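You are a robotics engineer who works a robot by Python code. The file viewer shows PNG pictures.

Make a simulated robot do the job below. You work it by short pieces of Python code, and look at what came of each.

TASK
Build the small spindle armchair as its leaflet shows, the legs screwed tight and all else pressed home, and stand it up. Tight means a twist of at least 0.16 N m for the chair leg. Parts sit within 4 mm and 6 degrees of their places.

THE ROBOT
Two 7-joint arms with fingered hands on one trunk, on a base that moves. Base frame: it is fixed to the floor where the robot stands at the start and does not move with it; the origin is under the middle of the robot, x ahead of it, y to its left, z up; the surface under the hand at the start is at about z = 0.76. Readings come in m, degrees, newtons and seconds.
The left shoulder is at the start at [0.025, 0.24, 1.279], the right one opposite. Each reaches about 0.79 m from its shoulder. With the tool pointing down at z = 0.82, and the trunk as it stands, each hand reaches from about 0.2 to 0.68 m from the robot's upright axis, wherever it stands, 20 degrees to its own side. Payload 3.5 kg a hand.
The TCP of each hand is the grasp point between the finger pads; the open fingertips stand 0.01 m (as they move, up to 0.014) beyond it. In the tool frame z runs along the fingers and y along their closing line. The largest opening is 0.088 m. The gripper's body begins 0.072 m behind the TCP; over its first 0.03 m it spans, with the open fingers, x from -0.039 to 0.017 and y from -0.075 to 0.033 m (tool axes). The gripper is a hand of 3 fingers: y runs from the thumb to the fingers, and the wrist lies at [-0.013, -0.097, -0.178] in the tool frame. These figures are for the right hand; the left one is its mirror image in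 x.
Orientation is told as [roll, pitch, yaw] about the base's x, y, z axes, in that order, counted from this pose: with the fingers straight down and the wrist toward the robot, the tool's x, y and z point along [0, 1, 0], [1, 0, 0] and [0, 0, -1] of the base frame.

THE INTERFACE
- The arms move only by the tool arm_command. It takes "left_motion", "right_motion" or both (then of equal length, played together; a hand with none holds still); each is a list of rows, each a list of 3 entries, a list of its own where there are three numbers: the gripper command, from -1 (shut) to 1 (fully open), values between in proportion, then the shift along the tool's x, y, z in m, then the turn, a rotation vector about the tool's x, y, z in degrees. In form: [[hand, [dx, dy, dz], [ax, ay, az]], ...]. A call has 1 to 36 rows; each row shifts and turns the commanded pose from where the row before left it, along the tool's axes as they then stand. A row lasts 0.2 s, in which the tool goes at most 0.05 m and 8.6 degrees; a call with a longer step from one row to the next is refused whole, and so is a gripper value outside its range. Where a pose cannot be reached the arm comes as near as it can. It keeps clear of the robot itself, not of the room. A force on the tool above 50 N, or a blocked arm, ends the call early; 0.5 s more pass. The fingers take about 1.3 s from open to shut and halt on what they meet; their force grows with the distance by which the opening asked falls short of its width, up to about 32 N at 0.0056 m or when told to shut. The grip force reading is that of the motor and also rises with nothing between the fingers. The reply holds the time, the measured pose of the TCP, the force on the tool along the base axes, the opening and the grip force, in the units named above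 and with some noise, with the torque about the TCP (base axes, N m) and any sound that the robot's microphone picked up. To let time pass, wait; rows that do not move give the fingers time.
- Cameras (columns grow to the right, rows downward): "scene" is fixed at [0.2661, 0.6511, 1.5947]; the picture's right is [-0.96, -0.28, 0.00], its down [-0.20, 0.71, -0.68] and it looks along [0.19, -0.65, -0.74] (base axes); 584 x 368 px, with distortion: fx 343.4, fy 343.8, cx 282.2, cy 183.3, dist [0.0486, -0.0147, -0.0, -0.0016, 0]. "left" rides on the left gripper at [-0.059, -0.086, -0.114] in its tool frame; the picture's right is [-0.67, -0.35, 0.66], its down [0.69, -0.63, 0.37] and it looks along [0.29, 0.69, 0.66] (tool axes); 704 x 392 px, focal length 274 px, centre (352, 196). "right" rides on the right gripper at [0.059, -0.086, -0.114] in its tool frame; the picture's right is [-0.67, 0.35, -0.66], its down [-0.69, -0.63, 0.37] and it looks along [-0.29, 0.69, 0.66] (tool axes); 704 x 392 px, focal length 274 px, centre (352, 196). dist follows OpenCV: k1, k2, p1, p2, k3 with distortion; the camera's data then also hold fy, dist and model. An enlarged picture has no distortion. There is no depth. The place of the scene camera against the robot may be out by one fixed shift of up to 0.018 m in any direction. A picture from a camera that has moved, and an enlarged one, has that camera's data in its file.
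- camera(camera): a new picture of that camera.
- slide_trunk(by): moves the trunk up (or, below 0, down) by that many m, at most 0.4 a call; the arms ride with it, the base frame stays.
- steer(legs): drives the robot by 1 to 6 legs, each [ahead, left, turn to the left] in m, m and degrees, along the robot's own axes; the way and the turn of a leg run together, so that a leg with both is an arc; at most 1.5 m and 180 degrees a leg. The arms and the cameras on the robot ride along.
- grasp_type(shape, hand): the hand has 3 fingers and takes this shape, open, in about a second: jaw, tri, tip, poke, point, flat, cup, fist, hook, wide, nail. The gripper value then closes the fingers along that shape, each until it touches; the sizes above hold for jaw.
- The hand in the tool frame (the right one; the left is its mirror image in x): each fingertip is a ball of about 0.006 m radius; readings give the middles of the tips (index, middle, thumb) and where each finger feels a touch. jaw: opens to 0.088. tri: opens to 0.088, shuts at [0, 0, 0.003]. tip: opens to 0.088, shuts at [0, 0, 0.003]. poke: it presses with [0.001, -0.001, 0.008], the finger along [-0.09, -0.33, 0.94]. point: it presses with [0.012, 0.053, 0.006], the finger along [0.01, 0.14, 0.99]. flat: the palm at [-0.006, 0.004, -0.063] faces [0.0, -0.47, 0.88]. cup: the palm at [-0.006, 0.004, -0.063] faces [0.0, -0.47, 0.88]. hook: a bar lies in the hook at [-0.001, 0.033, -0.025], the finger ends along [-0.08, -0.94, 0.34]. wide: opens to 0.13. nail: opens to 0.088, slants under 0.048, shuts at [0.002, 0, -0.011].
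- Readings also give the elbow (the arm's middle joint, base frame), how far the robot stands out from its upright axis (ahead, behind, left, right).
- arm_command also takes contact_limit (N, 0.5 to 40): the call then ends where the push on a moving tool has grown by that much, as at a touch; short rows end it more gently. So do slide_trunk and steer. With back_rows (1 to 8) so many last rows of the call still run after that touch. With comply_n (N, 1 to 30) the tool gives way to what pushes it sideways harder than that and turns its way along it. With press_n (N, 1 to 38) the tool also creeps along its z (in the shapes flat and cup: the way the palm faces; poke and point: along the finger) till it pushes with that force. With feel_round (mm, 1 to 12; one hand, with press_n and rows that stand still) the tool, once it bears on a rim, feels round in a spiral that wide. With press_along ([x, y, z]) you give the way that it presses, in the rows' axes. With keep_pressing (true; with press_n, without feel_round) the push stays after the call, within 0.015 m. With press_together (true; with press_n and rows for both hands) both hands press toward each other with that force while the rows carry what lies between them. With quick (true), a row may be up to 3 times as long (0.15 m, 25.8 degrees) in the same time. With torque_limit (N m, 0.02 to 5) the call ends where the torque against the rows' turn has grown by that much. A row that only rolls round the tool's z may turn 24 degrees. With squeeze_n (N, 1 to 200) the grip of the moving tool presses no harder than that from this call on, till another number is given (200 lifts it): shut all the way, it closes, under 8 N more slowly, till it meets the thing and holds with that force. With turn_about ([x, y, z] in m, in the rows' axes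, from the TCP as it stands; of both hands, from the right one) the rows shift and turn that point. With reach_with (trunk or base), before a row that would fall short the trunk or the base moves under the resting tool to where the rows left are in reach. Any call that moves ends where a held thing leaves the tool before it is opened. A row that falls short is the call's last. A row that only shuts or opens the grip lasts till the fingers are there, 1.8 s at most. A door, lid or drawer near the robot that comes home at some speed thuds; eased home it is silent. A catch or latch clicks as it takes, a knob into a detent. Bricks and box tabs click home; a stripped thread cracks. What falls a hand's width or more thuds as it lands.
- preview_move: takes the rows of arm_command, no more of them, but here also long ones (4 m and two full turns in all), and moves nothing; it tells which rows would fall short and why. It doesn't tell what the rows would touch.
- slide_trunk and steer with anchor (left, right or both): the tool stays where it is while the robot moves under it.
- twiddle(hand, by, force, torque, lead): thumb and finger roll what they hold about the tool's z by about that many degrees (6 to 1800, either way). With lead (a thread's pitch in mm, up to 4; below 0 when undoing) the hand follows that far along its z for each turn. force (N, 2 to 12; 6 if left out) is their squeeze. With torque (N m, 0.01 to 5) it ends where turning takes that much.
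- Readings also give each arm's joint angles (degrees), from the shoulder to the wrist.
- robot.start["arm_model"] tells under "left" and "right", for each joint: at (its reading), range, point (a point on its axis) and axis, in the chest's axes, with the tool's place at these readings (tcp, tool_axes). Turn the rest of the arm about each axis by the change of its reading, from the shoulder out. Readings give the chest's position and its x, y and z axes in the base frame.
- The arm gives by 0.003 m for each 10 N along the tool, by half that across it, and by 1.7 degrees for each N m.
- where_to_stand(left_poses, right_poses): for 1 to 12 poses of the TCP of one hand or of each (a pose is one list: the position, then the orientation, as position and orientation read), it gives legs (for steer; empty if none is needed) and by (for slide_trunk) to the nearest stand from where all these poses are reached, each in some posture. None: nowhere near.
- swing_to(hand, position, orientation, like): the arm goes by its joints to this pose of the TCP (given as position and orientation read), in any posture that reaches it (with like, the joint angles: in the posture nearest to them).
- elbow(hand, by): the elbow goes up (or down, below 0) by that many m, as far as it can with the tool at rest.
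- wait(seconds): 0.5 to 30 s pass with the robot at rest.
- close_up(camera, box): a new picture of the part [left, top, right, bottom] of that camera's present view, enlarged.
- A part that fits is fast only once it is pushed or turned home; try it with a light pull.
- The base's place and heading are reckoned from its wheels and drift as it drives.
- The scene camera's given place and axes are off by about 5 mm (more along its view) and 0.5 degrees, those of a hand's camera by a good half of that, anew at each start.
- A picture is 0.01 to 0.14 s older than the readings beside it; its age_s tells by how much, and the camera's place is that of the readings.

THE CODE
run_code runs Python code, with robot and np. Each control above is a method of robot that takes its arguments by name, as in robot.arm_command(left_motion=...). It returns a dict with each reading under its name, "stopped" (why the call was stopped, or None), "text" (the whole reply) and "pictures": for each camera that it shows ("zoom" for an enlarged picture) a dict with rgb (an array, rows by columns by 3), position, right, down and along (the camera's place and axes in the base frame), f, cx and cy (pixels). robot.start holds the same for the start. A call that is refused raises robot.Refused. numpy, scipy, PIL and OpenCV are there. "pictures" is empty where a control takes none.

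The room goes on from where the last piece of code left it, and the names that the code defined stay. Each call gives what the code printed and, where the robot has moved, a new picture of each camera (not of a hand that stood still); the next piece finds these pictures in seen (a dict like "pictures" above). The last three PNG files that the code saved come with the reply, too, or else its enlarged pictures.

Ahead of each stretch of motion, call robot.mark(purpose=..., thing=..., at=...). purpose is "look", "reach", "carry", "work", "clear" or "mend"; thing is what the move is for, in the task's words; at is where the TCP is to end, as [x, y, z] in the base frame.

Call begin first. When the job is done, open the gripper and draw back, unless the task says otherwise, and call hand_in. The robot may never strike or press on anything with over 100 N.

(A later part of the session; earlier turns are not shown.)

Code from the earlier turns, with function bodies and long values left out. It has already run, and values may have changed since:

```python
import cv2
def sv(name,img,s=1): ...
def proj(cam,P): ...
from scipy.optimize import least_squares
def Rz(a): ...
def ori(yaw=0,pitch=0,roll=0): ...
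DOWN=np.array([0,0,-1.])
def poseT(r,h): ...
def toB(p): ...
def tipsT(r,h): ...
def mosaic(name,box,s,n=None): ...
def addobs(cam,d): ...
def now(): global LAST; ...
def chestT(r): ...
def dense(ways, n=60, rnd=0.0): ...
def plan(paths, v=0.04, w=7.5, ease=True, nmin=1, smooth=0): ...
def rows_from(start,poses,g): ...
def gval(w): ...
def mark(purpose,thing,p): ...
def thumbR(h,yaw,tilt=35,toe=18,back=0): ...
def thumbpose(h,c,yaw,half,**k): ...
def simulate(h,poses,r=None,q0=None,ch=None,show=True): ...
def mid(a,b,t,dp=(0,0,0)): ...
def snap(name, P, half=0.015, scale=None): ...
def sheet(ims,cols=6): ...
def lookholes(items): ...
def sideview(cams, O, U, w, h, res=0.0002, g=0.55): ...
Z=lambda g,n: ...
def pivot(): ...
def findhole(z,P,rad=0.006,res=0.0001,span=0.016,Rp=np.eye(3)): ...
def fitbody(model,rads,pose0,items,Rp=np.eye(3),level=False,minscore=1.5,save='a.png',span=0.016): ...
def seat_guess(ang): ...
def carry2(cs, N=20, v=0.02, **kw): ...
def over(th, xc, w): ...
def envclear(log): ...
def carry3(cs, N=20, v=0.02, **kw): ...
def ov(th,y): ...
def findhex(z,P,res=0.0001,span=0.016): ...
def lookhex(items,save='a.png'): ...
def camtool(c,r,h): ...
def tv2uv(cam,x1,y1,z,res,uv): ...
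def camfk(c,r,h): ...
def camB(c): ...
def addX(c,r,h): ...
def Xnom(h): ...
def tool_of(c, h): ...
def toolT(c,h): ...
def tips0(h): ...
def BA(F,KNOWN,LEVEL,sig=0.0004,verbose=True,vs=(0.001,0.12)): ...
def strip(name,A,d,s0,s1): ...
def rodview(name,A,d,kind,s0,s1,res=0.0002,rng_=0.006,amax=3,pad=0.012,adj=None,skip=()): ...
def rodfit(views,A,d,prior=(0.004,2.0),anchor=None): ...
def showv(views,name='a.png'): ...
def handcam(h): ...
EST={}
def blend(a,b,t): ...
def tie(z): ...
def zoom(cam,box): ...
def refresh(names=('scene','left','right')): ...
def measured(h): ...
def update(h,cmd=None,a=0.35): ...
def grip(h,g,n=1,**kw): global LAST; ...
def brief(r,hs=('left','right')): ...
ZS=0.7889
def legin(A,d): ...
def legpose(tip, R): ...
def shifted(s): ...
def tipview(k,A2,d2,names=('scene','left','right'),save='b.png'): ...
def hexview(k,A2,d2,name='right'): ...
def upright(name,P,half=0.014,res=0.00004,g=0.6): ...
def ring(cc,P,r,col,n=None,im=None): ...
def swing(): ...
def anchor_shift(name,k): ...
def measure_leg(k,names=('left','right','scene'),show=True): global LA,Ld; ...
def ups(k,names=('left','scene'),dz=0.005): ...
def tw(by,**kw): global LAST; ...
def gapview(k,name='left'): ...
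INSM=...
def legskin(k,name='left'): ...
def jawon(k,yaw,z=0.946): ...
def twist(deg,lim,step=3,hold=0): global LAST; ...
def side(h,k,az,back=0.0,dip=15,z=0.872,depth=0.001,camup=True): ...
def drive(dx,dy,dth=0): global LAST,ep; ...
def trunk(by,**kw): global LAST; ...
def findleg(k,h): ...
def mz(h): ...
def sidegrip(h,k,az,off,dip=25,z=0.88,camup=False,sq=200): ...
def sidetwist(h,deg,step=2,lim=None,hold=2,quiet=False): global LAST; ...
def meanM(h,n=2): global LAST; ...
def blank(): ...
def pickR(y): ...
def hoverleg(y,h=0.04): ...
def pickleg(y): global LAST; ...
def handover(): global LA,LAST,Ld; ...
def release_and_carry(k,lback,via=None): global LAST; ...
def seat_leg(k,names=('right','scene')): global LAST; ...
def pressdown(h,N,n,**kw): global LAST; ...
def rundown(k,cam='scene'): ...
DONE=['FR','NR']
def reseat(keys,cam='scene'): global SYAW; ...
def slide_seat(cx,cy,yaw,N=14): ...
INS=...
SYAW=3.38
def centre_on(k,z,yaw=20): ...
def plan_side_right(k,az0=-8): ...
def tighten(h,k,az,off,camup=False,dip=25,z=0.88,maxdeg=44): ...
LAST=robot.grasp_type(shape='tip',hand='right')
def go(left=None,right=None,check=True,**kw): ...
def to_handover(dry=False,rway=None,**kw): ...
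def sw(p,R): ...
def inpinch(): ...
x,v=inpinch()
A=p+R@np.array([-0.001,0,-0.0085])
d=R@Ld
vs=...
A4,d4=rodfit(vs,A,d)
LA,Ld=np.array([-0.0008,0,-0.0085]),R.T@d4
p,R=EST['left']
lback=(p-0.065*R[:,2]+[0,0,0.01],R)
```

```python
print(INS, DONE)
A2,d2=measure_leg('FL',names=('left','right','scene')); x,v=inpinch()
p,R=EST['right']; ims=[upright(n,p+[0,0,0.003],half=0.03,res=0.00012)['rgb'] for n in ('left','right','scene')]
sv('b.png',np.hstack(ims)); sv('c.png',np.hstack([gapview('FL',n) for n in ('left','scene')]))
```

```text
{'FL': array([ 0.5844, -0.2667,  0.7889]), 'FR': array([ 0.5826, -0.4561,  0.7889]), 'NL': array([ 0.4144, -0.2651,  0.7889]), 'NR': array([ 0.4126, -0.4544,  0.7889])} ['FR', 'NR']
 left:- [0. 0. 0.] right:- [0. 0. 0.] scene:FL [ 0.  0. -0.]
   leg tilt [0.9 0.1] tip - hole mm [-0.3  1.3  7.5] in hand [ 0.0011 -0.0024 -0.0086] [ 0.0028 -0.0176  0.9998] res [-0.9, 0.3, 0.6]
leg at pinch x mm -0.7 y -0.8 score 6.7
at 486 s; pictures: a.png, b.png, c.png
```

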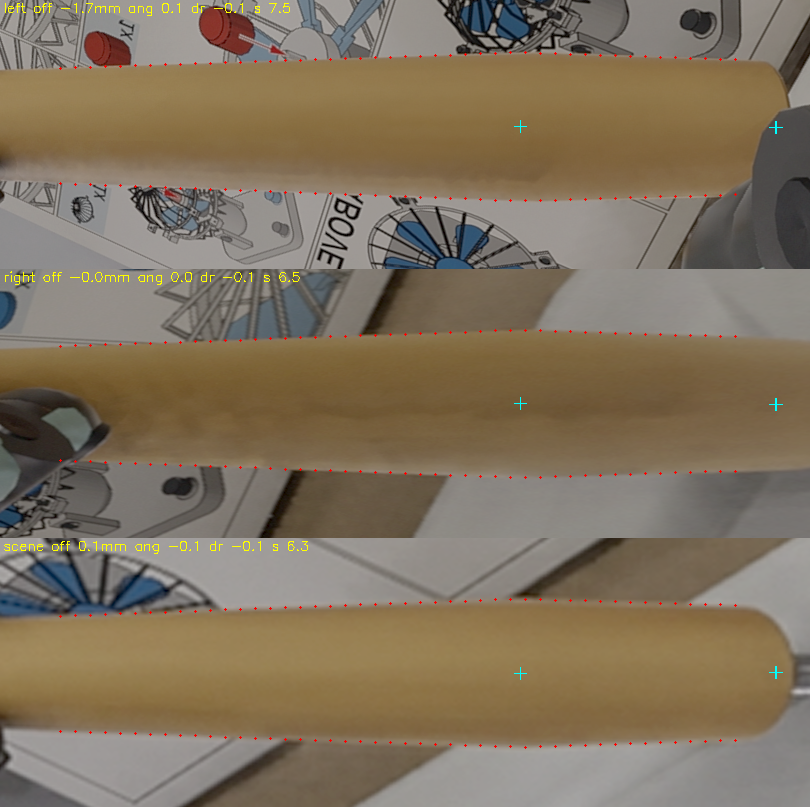

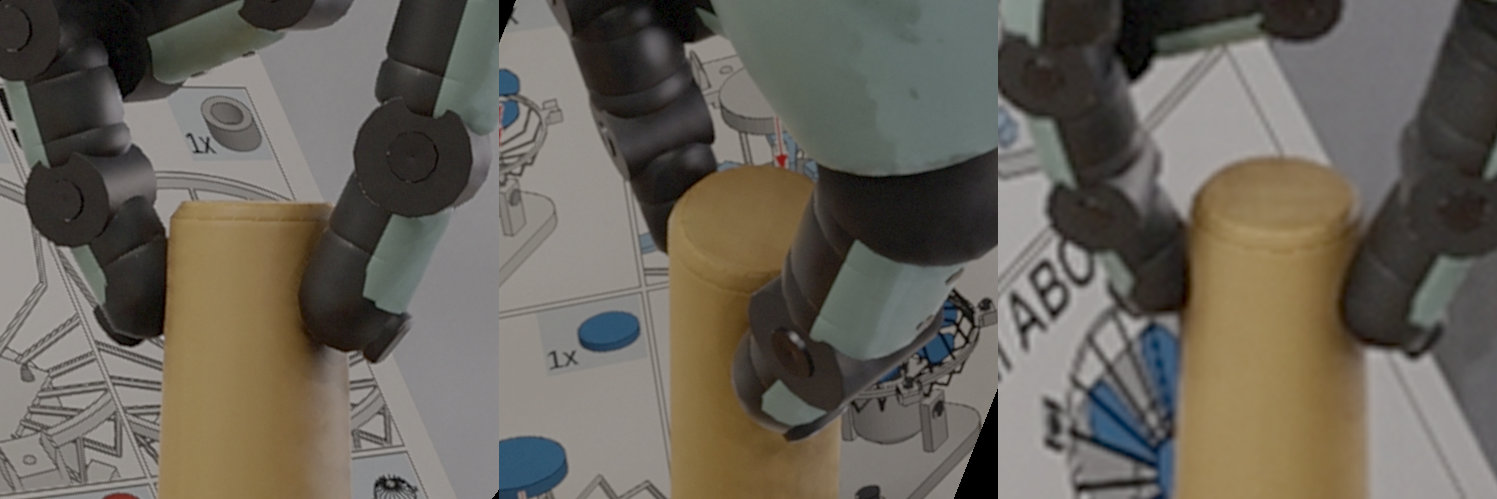

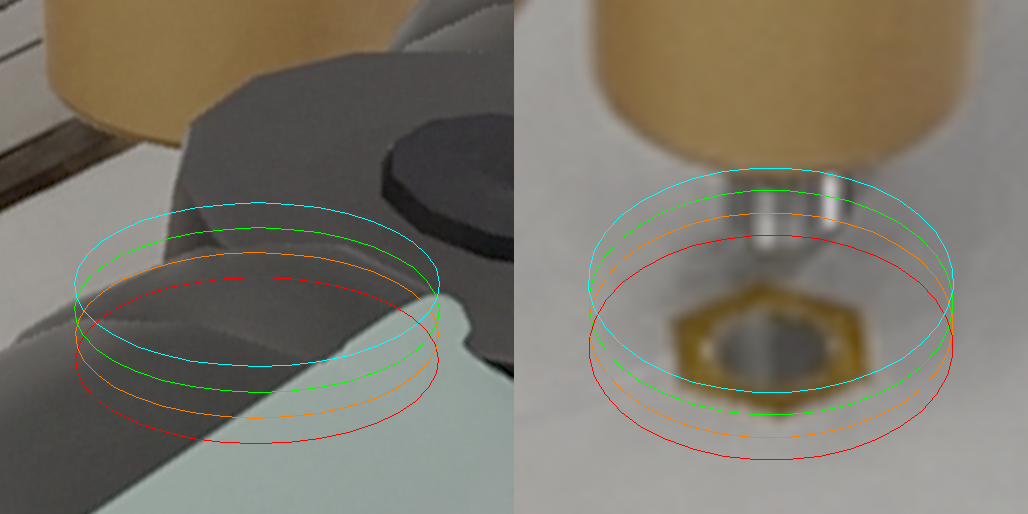

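```python
A2,d2=measure_leg('FL',names=('right','scene'),show=False)
seat_leg('FL'); print(LAST['right_fingertips'],LAST['right_finger_force'])
```

```text
right:- [0. 0. 0.] scene:FL [ 0.  0. -0.]
   leg tilt [0.9 0.1] tip - hole mm [-1.   1.1  7.5] in hand [ 0.001  -0.0032 -0.0086] [ 0.0034 -0.0174  0.9998] res [-0.0, 0.0]
 right:- [0. 0. 0.] scene:FL [ 0.1  0.2 -0.1]
   leg tilt [-1.9  0. ] tip - hole mm [-5.3 -1.5  2.2] in hand [-0.0003 -0.0025 -0.0085] [ 0.0158 -0.0451  0.9989] res [-0.0, 0.1]
 right:- [0. 0. 0.] scene:FL [-0.1  0.1 -0.1]
   leg tilt [ 0.9 -0.6] tip - hole mm [ 4.1 -2.5  2. ] in hand [-0.0014 -0.0017 -0.0085] [ 0.0037 -0.0363  0.9993] res [0.1, -0.1]
Traceback (most recent call last):
  File "code107", line 2, in <module>
    seat_leg('FL'); print(LAST['right_fingertips'],LAST['right_finger_force'])
    ~~~~~~~~^^^^^^
  File "code76", line 9, in seat_leg
    assert np.linalg.norm(e)<0.0026
           ^^^^^^^^^^^^^^^^^^^^^^^^
AssertionError
at 488 s; pictures: scene, right, a.png
```

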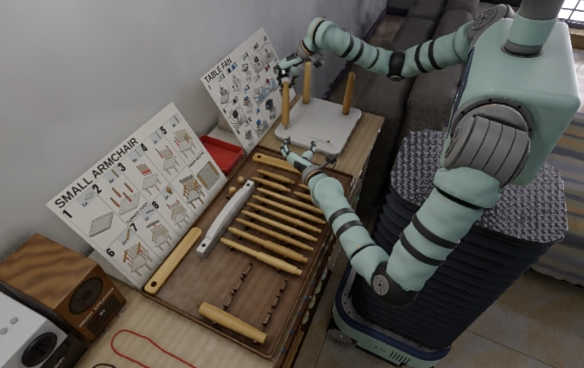

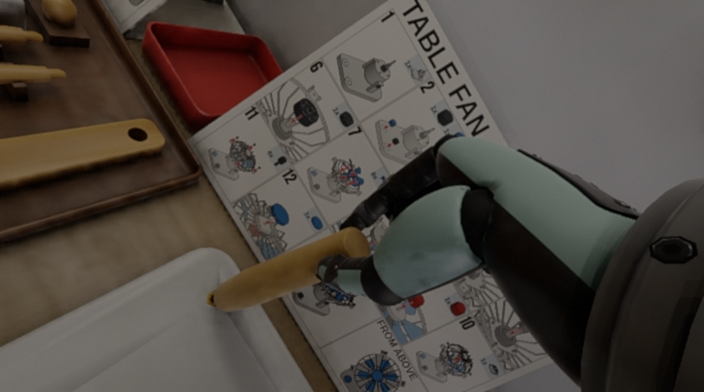

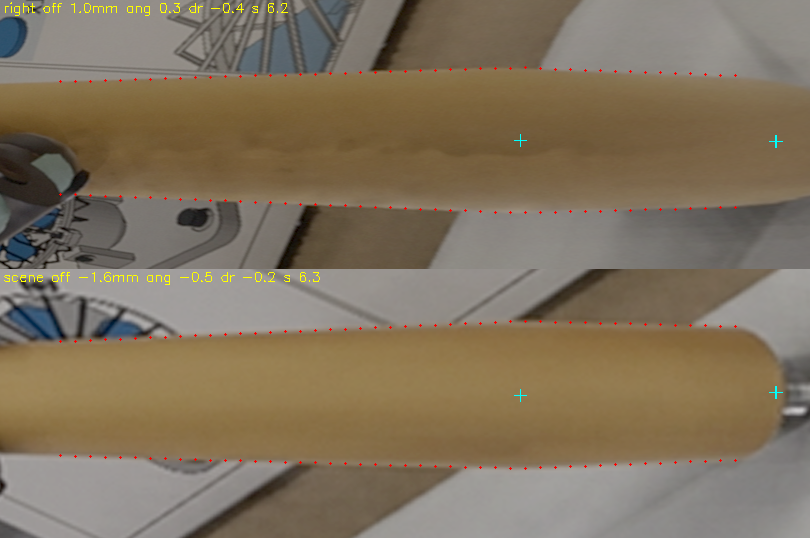

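```python
for i in range(3):
    A2,d2=measure_leg('FL',names=('right','scene'),show=False)
print(LAST['text']); x,v=inpinch()
p,R=EST['right']; ims=[upright(n,p+[0,0,0.003],half=0.03,res=0.00012)['rgb'] for n in ('left','right','scene')]
sv('b.png',np.hstack(ims)); sv('c.png',np.hstack([gapview('FL',n) for n in ('right','scene')]))
```

```text
right:- [0. 0. 0.] scene:FL [-0.1  0.1 -0.1]
   leg tilt [ 0.9 -0.6] tip - hole mm [ 4.2 -2.6  2. ] in hand [-0.0016 -0.0015 -0.0085] [ 0.0041 -0.0366  0.9993] res [0.0, -0.0]
 right:- [0. 0. 0.] scene:FL [-0.1  0.1 -0.1]
   leg tilt [ 0.9 -0.6] tip - hole mm [ 4.2 -2.6  2. ] in hand [-0.0015 -0.0015 -0.0085] [ 0.004  -0.0367  0.9993] res [0.0, 0.0]
 right:- [0. 0. 0.] scene:FL [-0.1  0.1 -0.1]
   leg tilt [ 0.9 -0.6] tip - hole mm [ 4.1 -2.6  2. ] in hand [-0.0015 -0.0015 -0.0085] [ 0.004  -0.0367  0.9993] res [-0.0, 0.0]
clock: 488.3
left_position: [0.4242, -0.1387, 0.9281]
left_orientation: [-89.8, 0.1, 5.2]
left_wrist_force: [0.8, -0.2, -0.5]
left_torque: [-0.03, 0.01, -0.01]
left_gripper_width: 0.0601
left_finger_force: 0.1
left_shape: jaw
left_fingertips: [[-0.0045, 0.0361, 0.0034], [0.0093, 0.0369, 0.0029], [0.0005, -0.0374, 0.0031]]
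left_joint angles: [10.0, 30.9, -38.3, 106.6, 121.5, 6.6, -7.7]
left_elbow: [0.1292, 0.2526, 0.9421]
right_position: [0.5317, -0.3628, 0.9666]
right_orientation: [-1.1, -2.8, 10.5]
right_wrist_force: [0.0, 0.3, 0.1]
right_torque: [-0.01, 0.0, -0.02]
right_gripper_width: 0.0154
right_finger_force: 6.6
right_shape: tip
right_fingertips: [[-0.0001, 0.0127, 0.0035], [-0.0072, -0.0018, -0.0487], [-0.0001, -0.0154, 0.0019]]
right_touch: [[-0.0012, 0.0105, 0.004], -, [-0.0014, -0.0107, 0.0026]]
right_joint angles: [45.1, 28.1, -18.9, 92.2, 61.5, -95.4, 41.7]
right_elbow: [0.1805, -0.4855, 1.0271]
right joints allow a turn about the tool's z of: [130.0, -100.0]
trunk travel left (down, up): [-0.285, 0.17]
robot x, y, heading: [-0.0197, -0.1046, -9.5]
stands out: [0.625, 0.248, 0.452, 0.414]
chest position: [-0.0253, -0.104, 1.2079]
chest axes: [[0.9831, -0.1645, -0.0805], [0.165, 0.9863, 0.0], [0.0794, -0.0133, 0.9968]]
stops so far: 1
leg at pinch x mm -1.9 y -1.4 score 6.6
at 488 s; pictures: b.png, c.png
```

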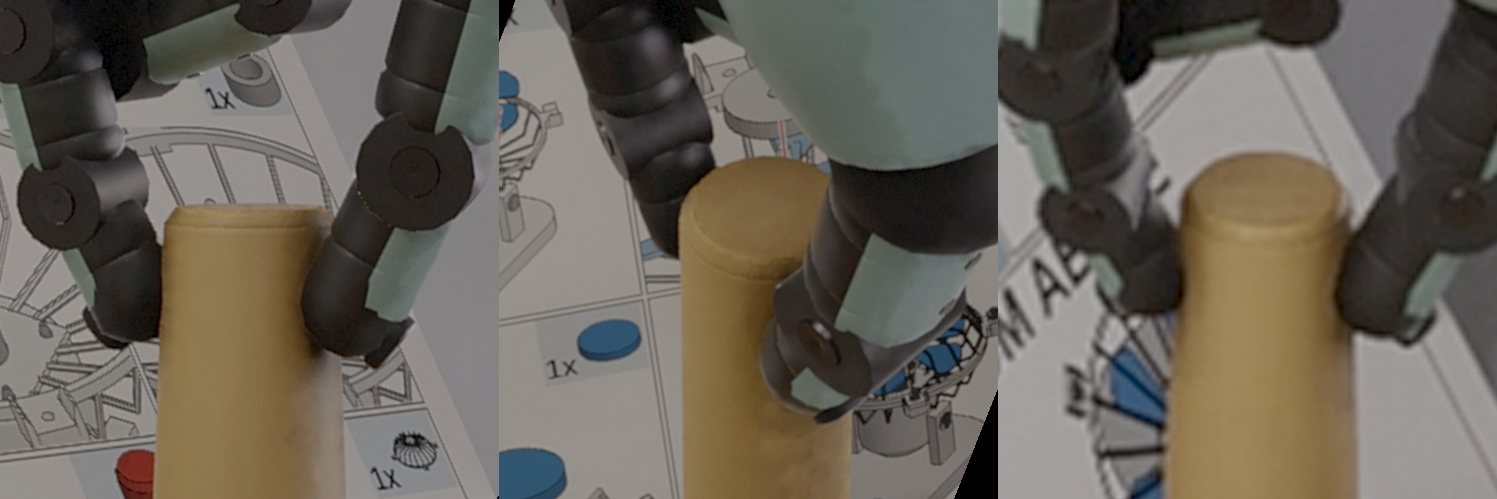

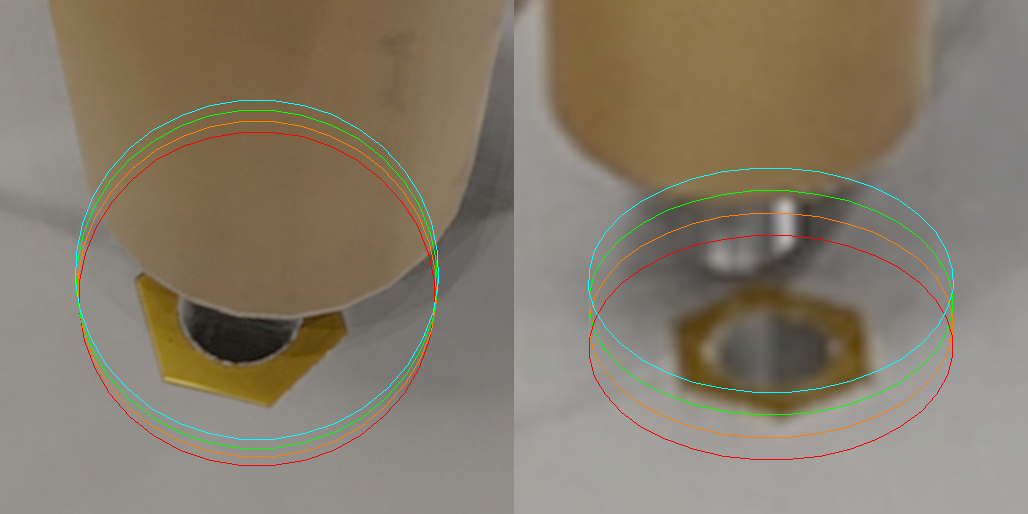

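```python
p,R=EST['right']; e=(A2+0.1855*d2-INS['FL'])*[1,1,0]
mark('carry','chair leg',p-e); go(right=[(p-e,R)],v=0.003,hold=1,quiet=True)
A2,d2=measure_leg('FL',names=('right','scene'),show=False); e=(A2+0.1855*d2-INS['FL'])*[1,1,0]; print(LAST['right_fingertips'],LAST['right_finger_force'])
def sink(k,e,names=('right','scene')):
    p,R=EST['right']; z0=p[2]; mark('work','chair leg',p+[0,0,-0.012])
    go(right=[(p-e-0.0004*R[:,0]+[0,0,-0.001],R)],v=0.003,hold=0,quiet=True); p,R=EST['right']
    go(right=[(p+[0,0,-0.002],R)],v=0.003,hold=5,press_n=3,press_along=[float(x) for x in R.T@DOWN])
    print('sank mm',round((z0-EST['right'][0][2])*1000,1))
    A2,d2=measure_leg(k,names); sv('b.png',gapview(k,'scene')); print(LAST['right_fingertips'],LAST['right_finger_force'])
if np.linalg.norm(e)<0.0022: sink('FL',e)
```

```text
right:- [0. 0. 0.] scene:FL [ 0. -0.  0.]
   leg tilt [ 0.9 -1.1] tip - hole mm [-0.5 -1.2  1.7] in hand [-0.0012 -0.002  -0.0085] [-0.0057 -0.0403  0.9992] res [0.0, -0.0]
[[-0.0001, 0.0127, 0.0035], [-0.0072, -0.0018, -0.0487], [-0.0001, -0.0154, 0.0019]] 7.0
t 491.2 stopped: None | trunk [-0.285, 0.17]
  right T [ 0.5829 -0.2617  0.9579] rpy [-1.1 -2.8 20.2] F [ 0.9  0.2 -0.4] mean [-0.12 -0.18 -0.06] M [-0.02 -0.01  0.01] w 0.0154 grip 6.9 q [44, 28, -20, 93, 60, -94, 42]
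     touch [[-0.0012, 0.0094, 0.0037], None, [-0.0013, -0.0107, 0.0029]]
   off target right [ 0.4 -0.4 -6.8] mm [-0.  0. -0.] elbow [ 0.2589 -0.444   1.0237]
sank mm 9.2
 right:- [0. 0. 0.] scene:NL [-0. -0. -0.]
   leg tilt [ 0.9 -0.6] tip - hole mm [ 0.2  1.3 -7.5] in hand [-0.001  -0.0021 -0.0085] [ 0.0035 -0.0383  0.9993] res [-0.0, 0.0]
[[-0.0001, 0.0127, 0.0035], [-0.0072, -0.0018, -0.0487], [-0.0001, -0.0154, 0.0019]] 6.9
at 491 s; pictures: scene, right, a.png, b.png
```

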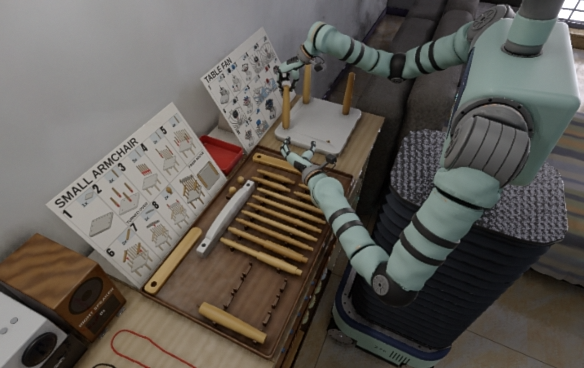

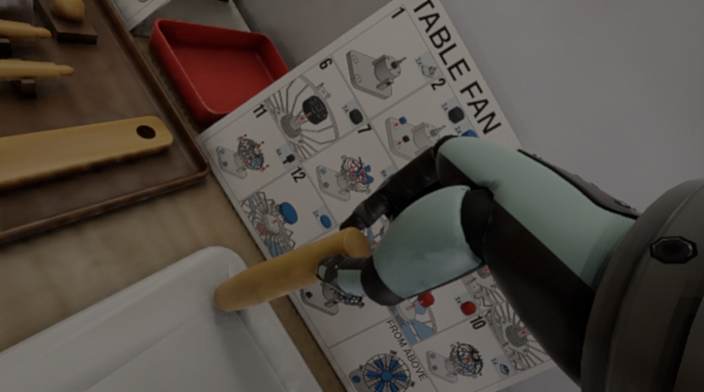

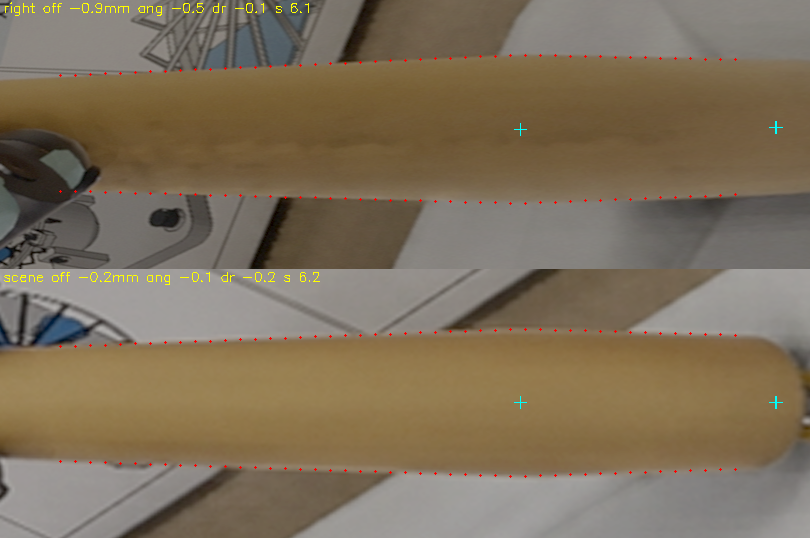

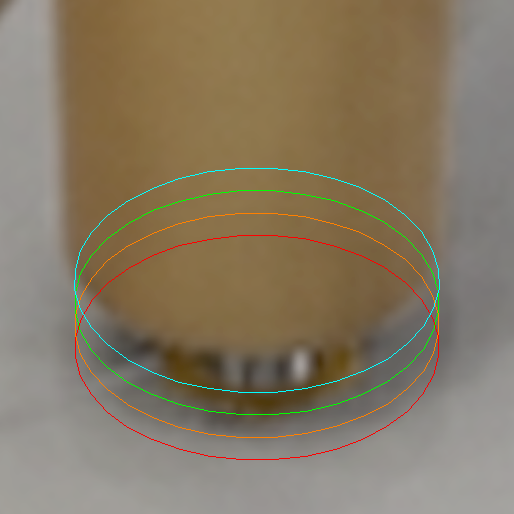

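```python
pressdown('right',3,5); A2,d2=measure_leg('FL',('right','scene'),show=False); sv('b.png',gapview('FL','scene')); print(LAST['right_fingertips'],LAST['right_finger_force'])
```

```text
t 492.7 stopped: None | trunk [-0.285, 0.17]
  right T [ 0.5828 -0.2606  0.9537] rpy [-1.1 -2.8 20. ] F [-0.2  0.4  3.2] mean [0.19 0.48 1.44] M [ 0.03 -0.01  0.01] w 0.0153 grip 14.9 q [44, 28, -20, 92, 60, -94, 41]
     touch [[0.0, 0.0091, 0.0043], None, [-0.0018, -0.0094, 0.0018]]
   went mm [-0.6  0.7 -3.8]
 right:- [0. 0. 0.] scene:NL [0. 0. 0.]
   leg tilt [ 0.5 -0.3] tip - hole mm [ -0.6   1.8 -11.3] in hand [-0.0025 -0.0016 -0.0085] [ 0.0108 -0.0428  0.999 ] res [-0.0, 0.0]
[[0.0003, 0.0121, 0.0044], [-0.0072, -0.0018, -0.0487], [-0.0005, -0.0138, 0.0014]] 14.9
at 493 s; pictures: scene, right, b.png
```

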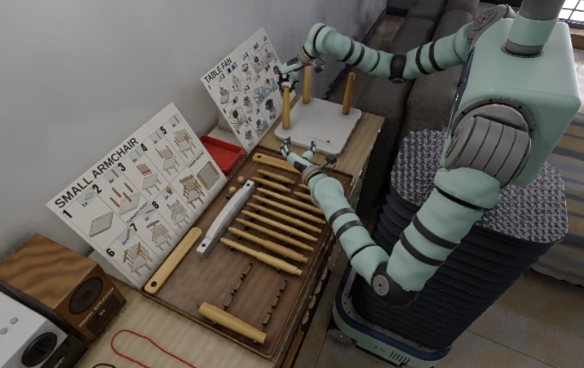

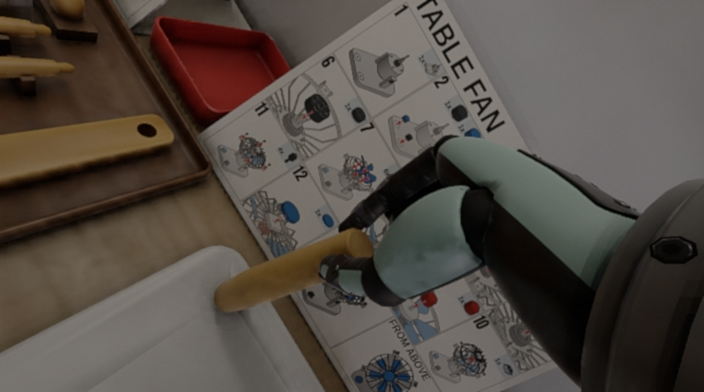

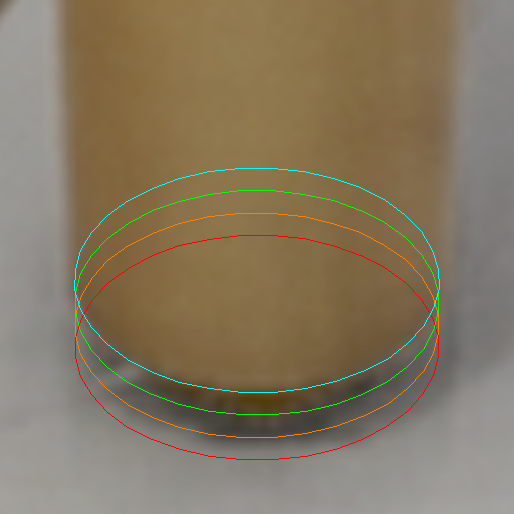

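```python
mark('work','chair leg',EST['right'][0]); tw(360,lead=1.5,force=9); print([l for l in LAST['text'].split('\n') if 'roll' in l])
refresh(); sv('b.png',gapview('FL','scene')); x,v=inpinch()
A=INS['FL']+[0,0,0.178]; vs=[rodview(n,A,DOWN,'leg',0.025,0.16) for n in ('left','right','scene')]; showv(vs); A2,d2=rodfit(vs,A,DOWN); print(A2-A,np.degrees(d2[:2]),EST['right'][1].T@(A2-EST['right'][0]))
```

```text
t 509.6 stopped: the grip shut on nothing | trunk [-0.284, 0.17]
  right T [ 0.5814 -0.2596  0.9527] rpy [-1.1 -2.8 20.1] F [-0.4  2.6 -0.2] mean [-0.25  2.64  0.18] M [ 0.01  0.01 -0.03] w 0.0003 grip 9.1 q [44, 27, -20, 92, 59, -93, 41]
  + fingers rolled 174.0
  + strokes 5
     tips [[0.0019, 0.004, 0.004], [-0.0066, -0.0029, -0.0443], [-0.0002, -0.0031, 0.002]]
['fingers rolled: 174.0']
leg at pinch x mm -11.5 y 0.5 score 4.7
[ 0.007  -0.0035 -0.    ] [ 0.2849 -0.0529] [-0.0131  0.0051 -0.0126]
at 510 s; pictures: scene, right, b.png, a.png
```

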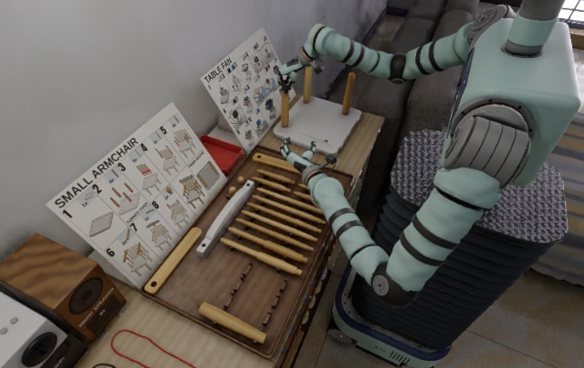

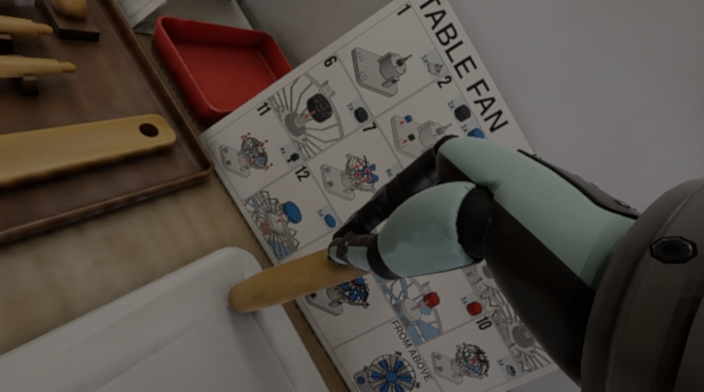

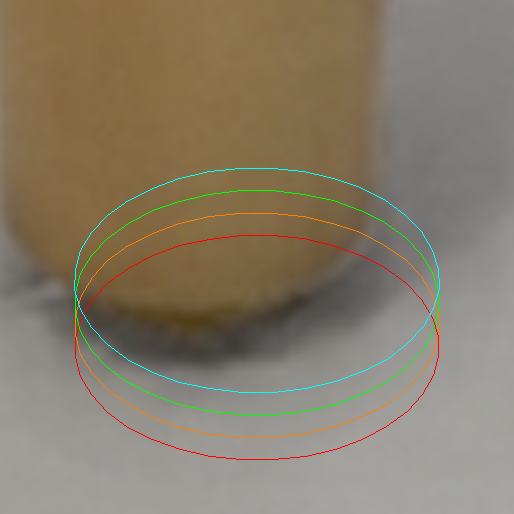

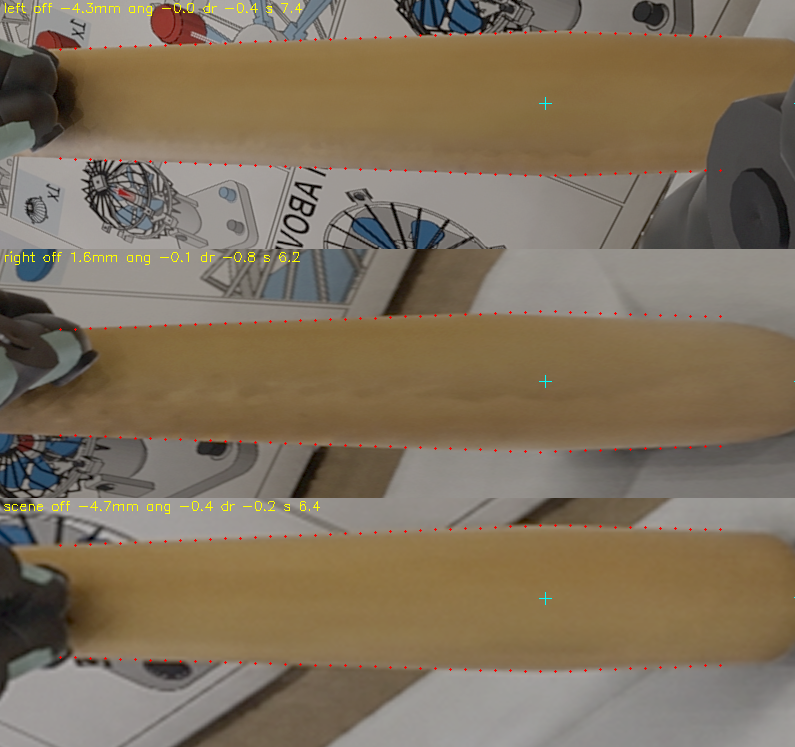

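```python
mark('mend','chair leg',EST['right'][0]); grip('right',gval(0.04),n=1); update('right')
refresh()
for k in ('FL','FR','NR'):
    A=INS[k]+[0,0,0.172]; vs=[rodview(n,A,DOWN,'leg',0.025,0.16,rng_=0.012,amax=1.5) for n in ('left','right','scene')]; vs=[v for v in vs if v and v['score']>3.5]
    if vs: A2,d2=rodfit(vs,A,DOWN,prior=(0.02,0.3)); print(k,A2-A,np.degrees(d2[:2]),[(v['name'],round(v['score'],1)) for v in vs])
for n in ('scene','left','right'): print(n,anchor_shift(n,'NL'))
```

```text
t 510.9 stopped: None | trunk [-0.284, 0.17]
  right T [ 0.5844 -0.2605  0.9518] rpy [-1.1 -2.8 20.1] F [-0.1  0.5  0. ] mean [-0.57  1.   -0.27] M [-0.02 -0.   -0.01] w 0.0405 grip 0.1 q [44, 27, -20, 92, 59, -93, 41]
     tips [[-0.0002, 0.0253, 0.0029], [-0.0066, -0.0026, -0.0395], [-0.0004, -0.0271, 0.002]]
FL [ 0.0071 -0.0033 -0.    ] [0.0728 0.1838] [('left', np.float64(7.0)), ('right', np.float64(4.7)), ('scene', np.float64(6.0))]
FR [-0.0054  0.0103 -0.    ] [0.0723 0.0197] [('left', np.float64(7.3)), ('scene', np.float64(5.6))]
NR [ 0.0013  0.0003 -0.    ] [0.0719 0.0165] [('scene', np.float64(5.8))]
scene [-0.0084 -0.0019 -0.0007]
left None
right None
at 511 s; pictures: scene, right, 1190_zoom.png, 1191_zoom.png, 1192_zoom.png
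```

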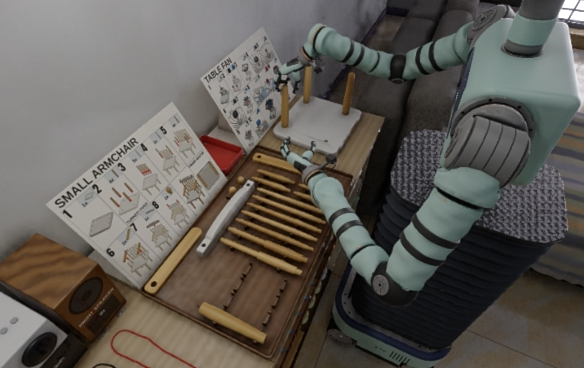

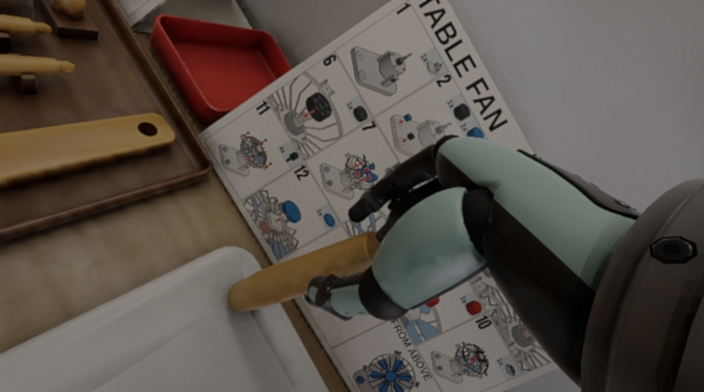

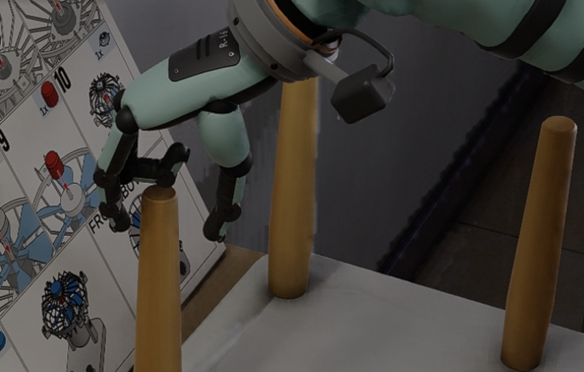

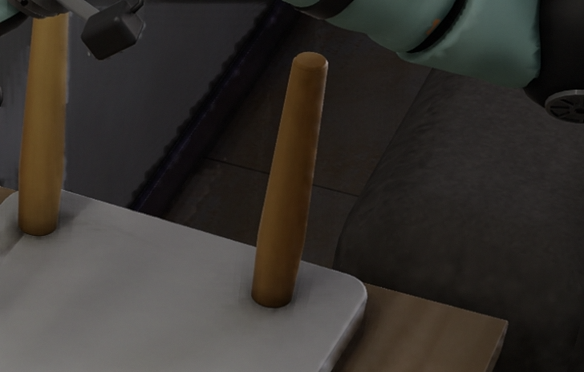

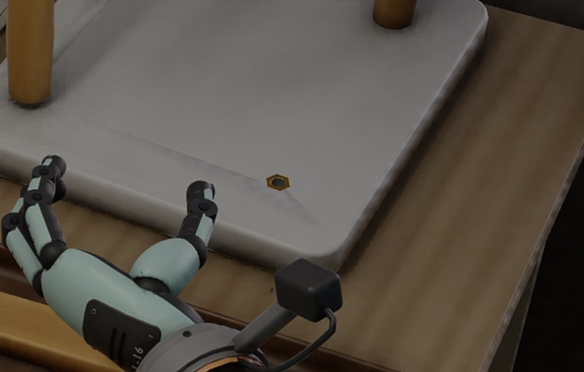

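```python
def reseat2(free=(),legs=(),cams=('scene','left','right'),rng_=0.012,w=None):
    global SYAW
    refresh(cams); ob={}; vs=[]
    for k in free:
        P=INS[k]
        for span in (0.03,0.014):
            z=snap('scene',P,half=span); uv,Q,r_,o=findhex(z,P,span=span,res=0.00015); P=Q
        if abs(r_-0.007)<0.0005: ob[k]=Q
    for k in legs:
        for n in cams:
            v=rodview(n,INS[k]+[0,0,0.172],DOWN,'leg',0.03,0.165,rng_=rng_,amax=1.2)
            if v and v['score']>4.2: vs.append((k,v))
    def res(x):
        P={k:Rz(x[2])@INSM[k]+[x[0],x[1],ZS] for k in INS}; r=[]
        for k in ob: r+=list((P[k]-ob[k])[:2]/0.0005)
        for k,v in vs: r.append((P[k]+[0,0,0.06]-v['C'])@v['N']/(0.0005 if v['name']=='scene' else 0.0012))
        return np.r_[r,(x[2]-SYAW)*0.01]
    s=least_squares(res,np.r_[np.mean([INS[k][:2] for k in INS],0),SYAW],x_scale=[.001,.001,.3],loss='soft_l1')
    old={k:INS[k].copy() for k in INS}; SYAW=s.x[2]
    for k in INS: INS[k]=Rz(s.x[2])@INSM[k]+[s.x[0],s.x[1],ZS]
    print('seat',s.x,'res',list(ob),[(k,v['name']) for k,v in vs],np.round(s.fun,1),'moved',{k:np.round((INS[k]-old[k])[:2]*1000,1).tolist() for k in INS})
reseat2(['NL'],['FL','FR','NR'])
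def tipsview(k=None,z=0.177,names=('left','right','scene')):
    p,R=EST['right']; ims=[]; t=np.array(LAST['right_fingertips'])
    for n in names:
        cc=upright(n,p+[0,0,0.003],half=0.04,res=0.000135); im=cc['rgb']
        for tt in ([0,t[0,1],0.0035],[0,t[2,1],0.0025]):
            P=p+R@np.array(tt); u=np.ravel(proj(cc,P)); rr=0.006*cc['f']/np.linalg.norm(P-cc['position']); cv2.circle(im,(int(u[0]),int(u[1])),int(rr),(255,0,0),1)
        if k: ring(cc,INS[k]+[0,0,z],0.0095,(0,255,0))
        ims.append(im)
    sv('b.png',np.hstack(ims))
    if k: print('leg in tool',np.round(R.T@(INS[k]+[0,0,z-0.012]-p)*1000,1))
SH={}; tipsview('FL'); sv('c.png',gapview('FL','scene'))
```

```text
seat [ 0.5031 -0.3624 -2.7402] res ['NL'] [('FL', 'scene'), ('FL', 'left'), ('FL', 'right'), ('FR', 'scene'), ('FR', 'left'), ('NR', 'scene')] [-0.5  0.2  1.1 -1.4 -1.3  0.7 -1.3 -0.1 -0. ] moved {'FL': [8.2, -5.2], 'FR': [1.0, -5.0], 'NL': [8.4, 1.3], 'NR': [1.1, 1.5]}
leg in tool [-13.3   4.   -1.3]
at 511 s; pictures: b.png, c.png
```

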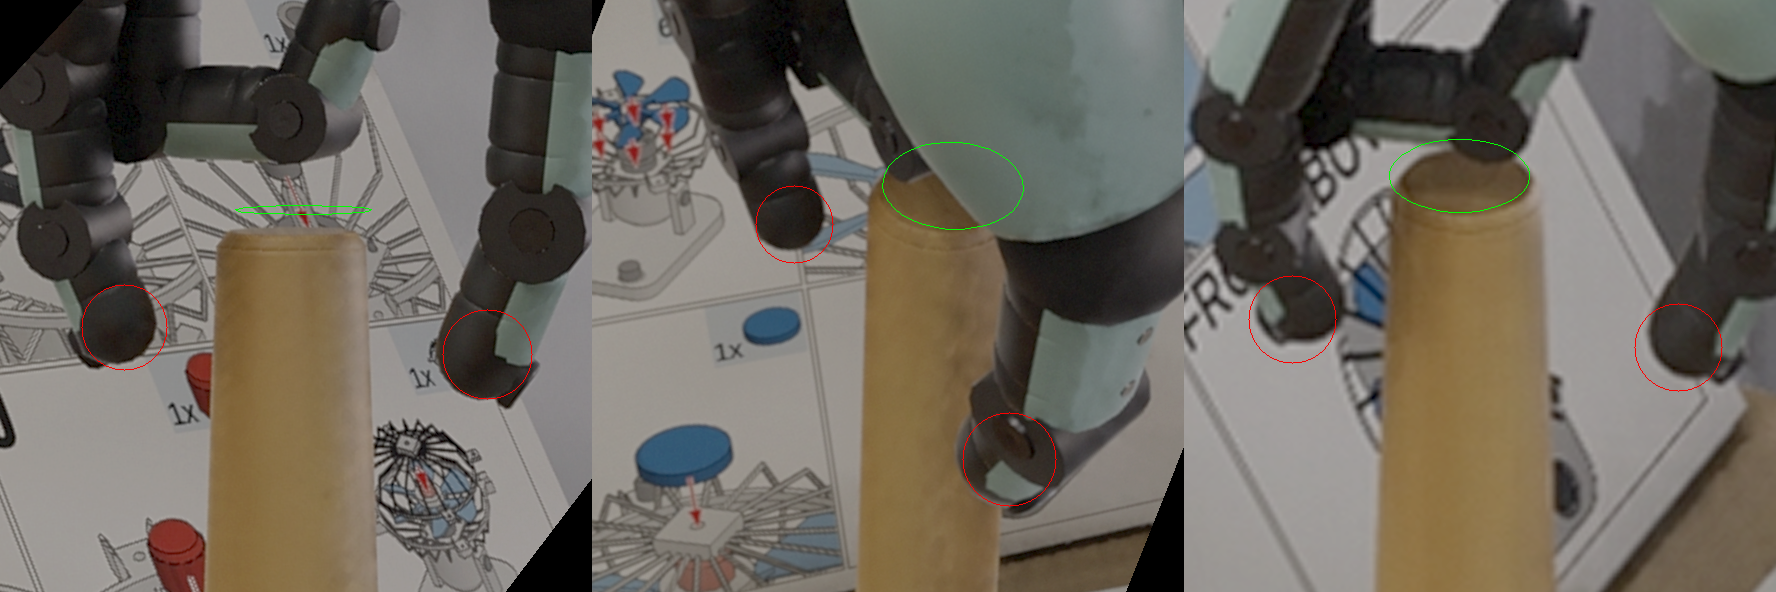

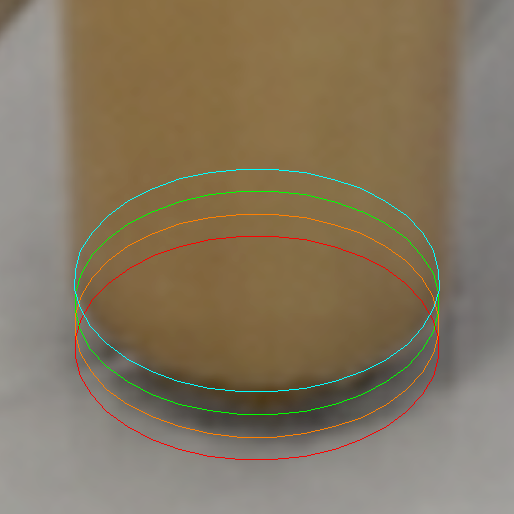

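```python
p,R=EST['right']; P=p+R@np.array([-0.0109,0.0038,0.003]); R2=ori(20); t=P-R2@np.array([0.0007,0.0005,0.003]); t[2]=0.9535
mark('mend','chair leg',t); go(right=[(t,R2)],gr=gval(0.034),v=0.008,w=3,hold=1)
def legintool(k,z=0.172,show=True):
    # leg's axis against the fingertips: right camera gives one line, scene camera (tied to the tips) the other
    refresh(); p,R=EST['right']; A=INS[k]+[0,0,z]; out={}
    for n in ('left','right','scene'):
        v=rodview(n,A,DOWN,'leg',0.025 if n!='right' else 0.035,0.16,amax=1.5)
        if v: N=R.T@v['N']; C=R.T@(v['C']-p); c=(C[0]*N[0]+C[1]*N[1]+(C[2]-0.003)*N[2]); out[n]=(N[:2],c); print(n,np.round(N[:2],2),round(c*1000,1),round(v['score'],1))
    M=np.array([out['right'][0],out['scene'][0]]); xy=np.linalg.solve(M,[out['right'][1],out['scene'][1]]); print('leg in tool (right+scene)',np.round(xy*1000,1))
    if show: tipsview(k,z=z+0.002)
    return xy
legintool('FL')
```

```text
t 512.1 stopped: None | trunk [-0.284, 0.17]
  right T [ 0.5897 -0.269   0.9548] rpy [ 0.  -0.2 20.1] F [ 1.  -0.3 -0.3] M [-0.03 -0.01  0.01] w 0.0313 grip 0.1 q [46, 28, -19, 88, 63, -95, 40]
   off target right [-1.5  0.3  1.8] mm [ 0.1 -0.2  0.1] elbow [ 0.2643 -0.4446  1.0276]
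left [0.36 0.93] 1.9 7.2
right [0.82 0.57] -0.2 6.3
scene [0.08 1.  ] -0.3 6.1
leg in tool (right+scene) [-0.1 -0.3]
leg in tool [-1.9  0.9  3.2]
at 512 s; pictures: scene, right, b.png
```

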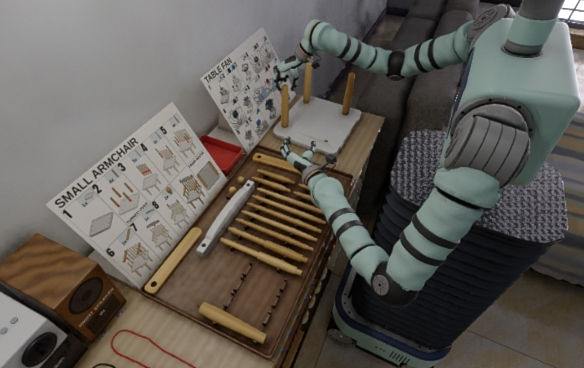

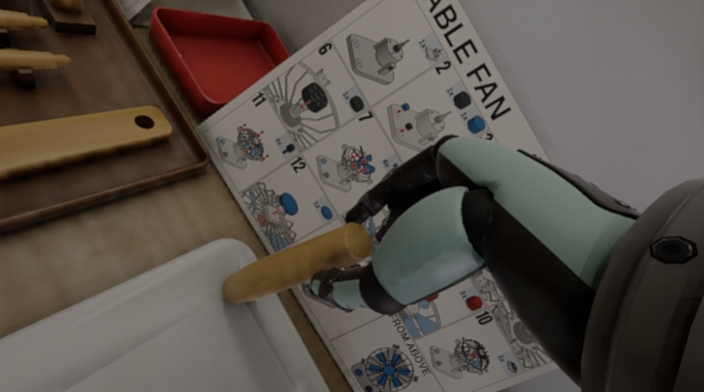

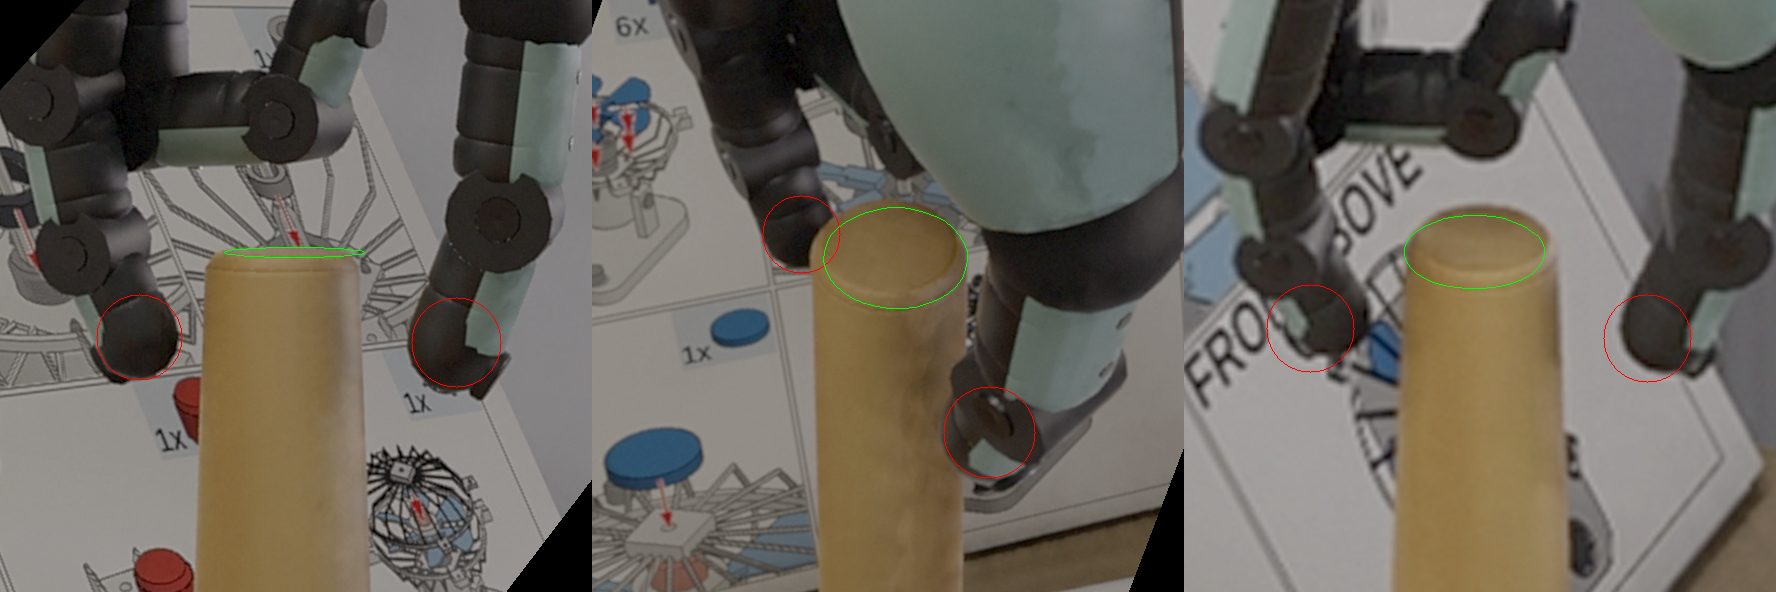

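```python
p,R=EST['right']; t=p+R@np.array([-0.0015,0.0005,0.0005]); mark('work','chair leg',t); go(right=[(t,R)],gr=gval(0.03),v=0.004,quiet=True)
tw(360,lead=1.5,force=9); ROLLED=174+LAST['fingers rolled']
legintool('FL'); sv('c.png',gapview('FL','scene'))
```

```text
t 533.3 stopped: None | trunk [-0.284, 0.17]
  right T [ 0.5913 -0.2711  0.9514] rpy [ 0.  -0.2 20.1] F [-0.5  0.1  0.8] mean [0.9  0.68 0.12] M [ 0.02 -0.04 -0.02] w 0.0214 grip 0.0 q [46, 28, -19, 88, 63, -94, 40]
  + fingers rolled 360.0
  + strokes 9
     tips [[0.0044, 0.0174, 0.0042], [-0.0071, -0.0033, -0.0416], [-0.0039, -0.0181, 0.0032]]
left [0.36 0.93] 2.3 7.2
right [0.83 0.56] 0.9 6.5
scene [0.08 1.  ] -0.1 6.1
leg in tool (right+scene) [ 1.2 -0.2]
leg in tool [-0.9  1.   1.1]
at 533 s; pictures: scene, right, b.png, c.png
```

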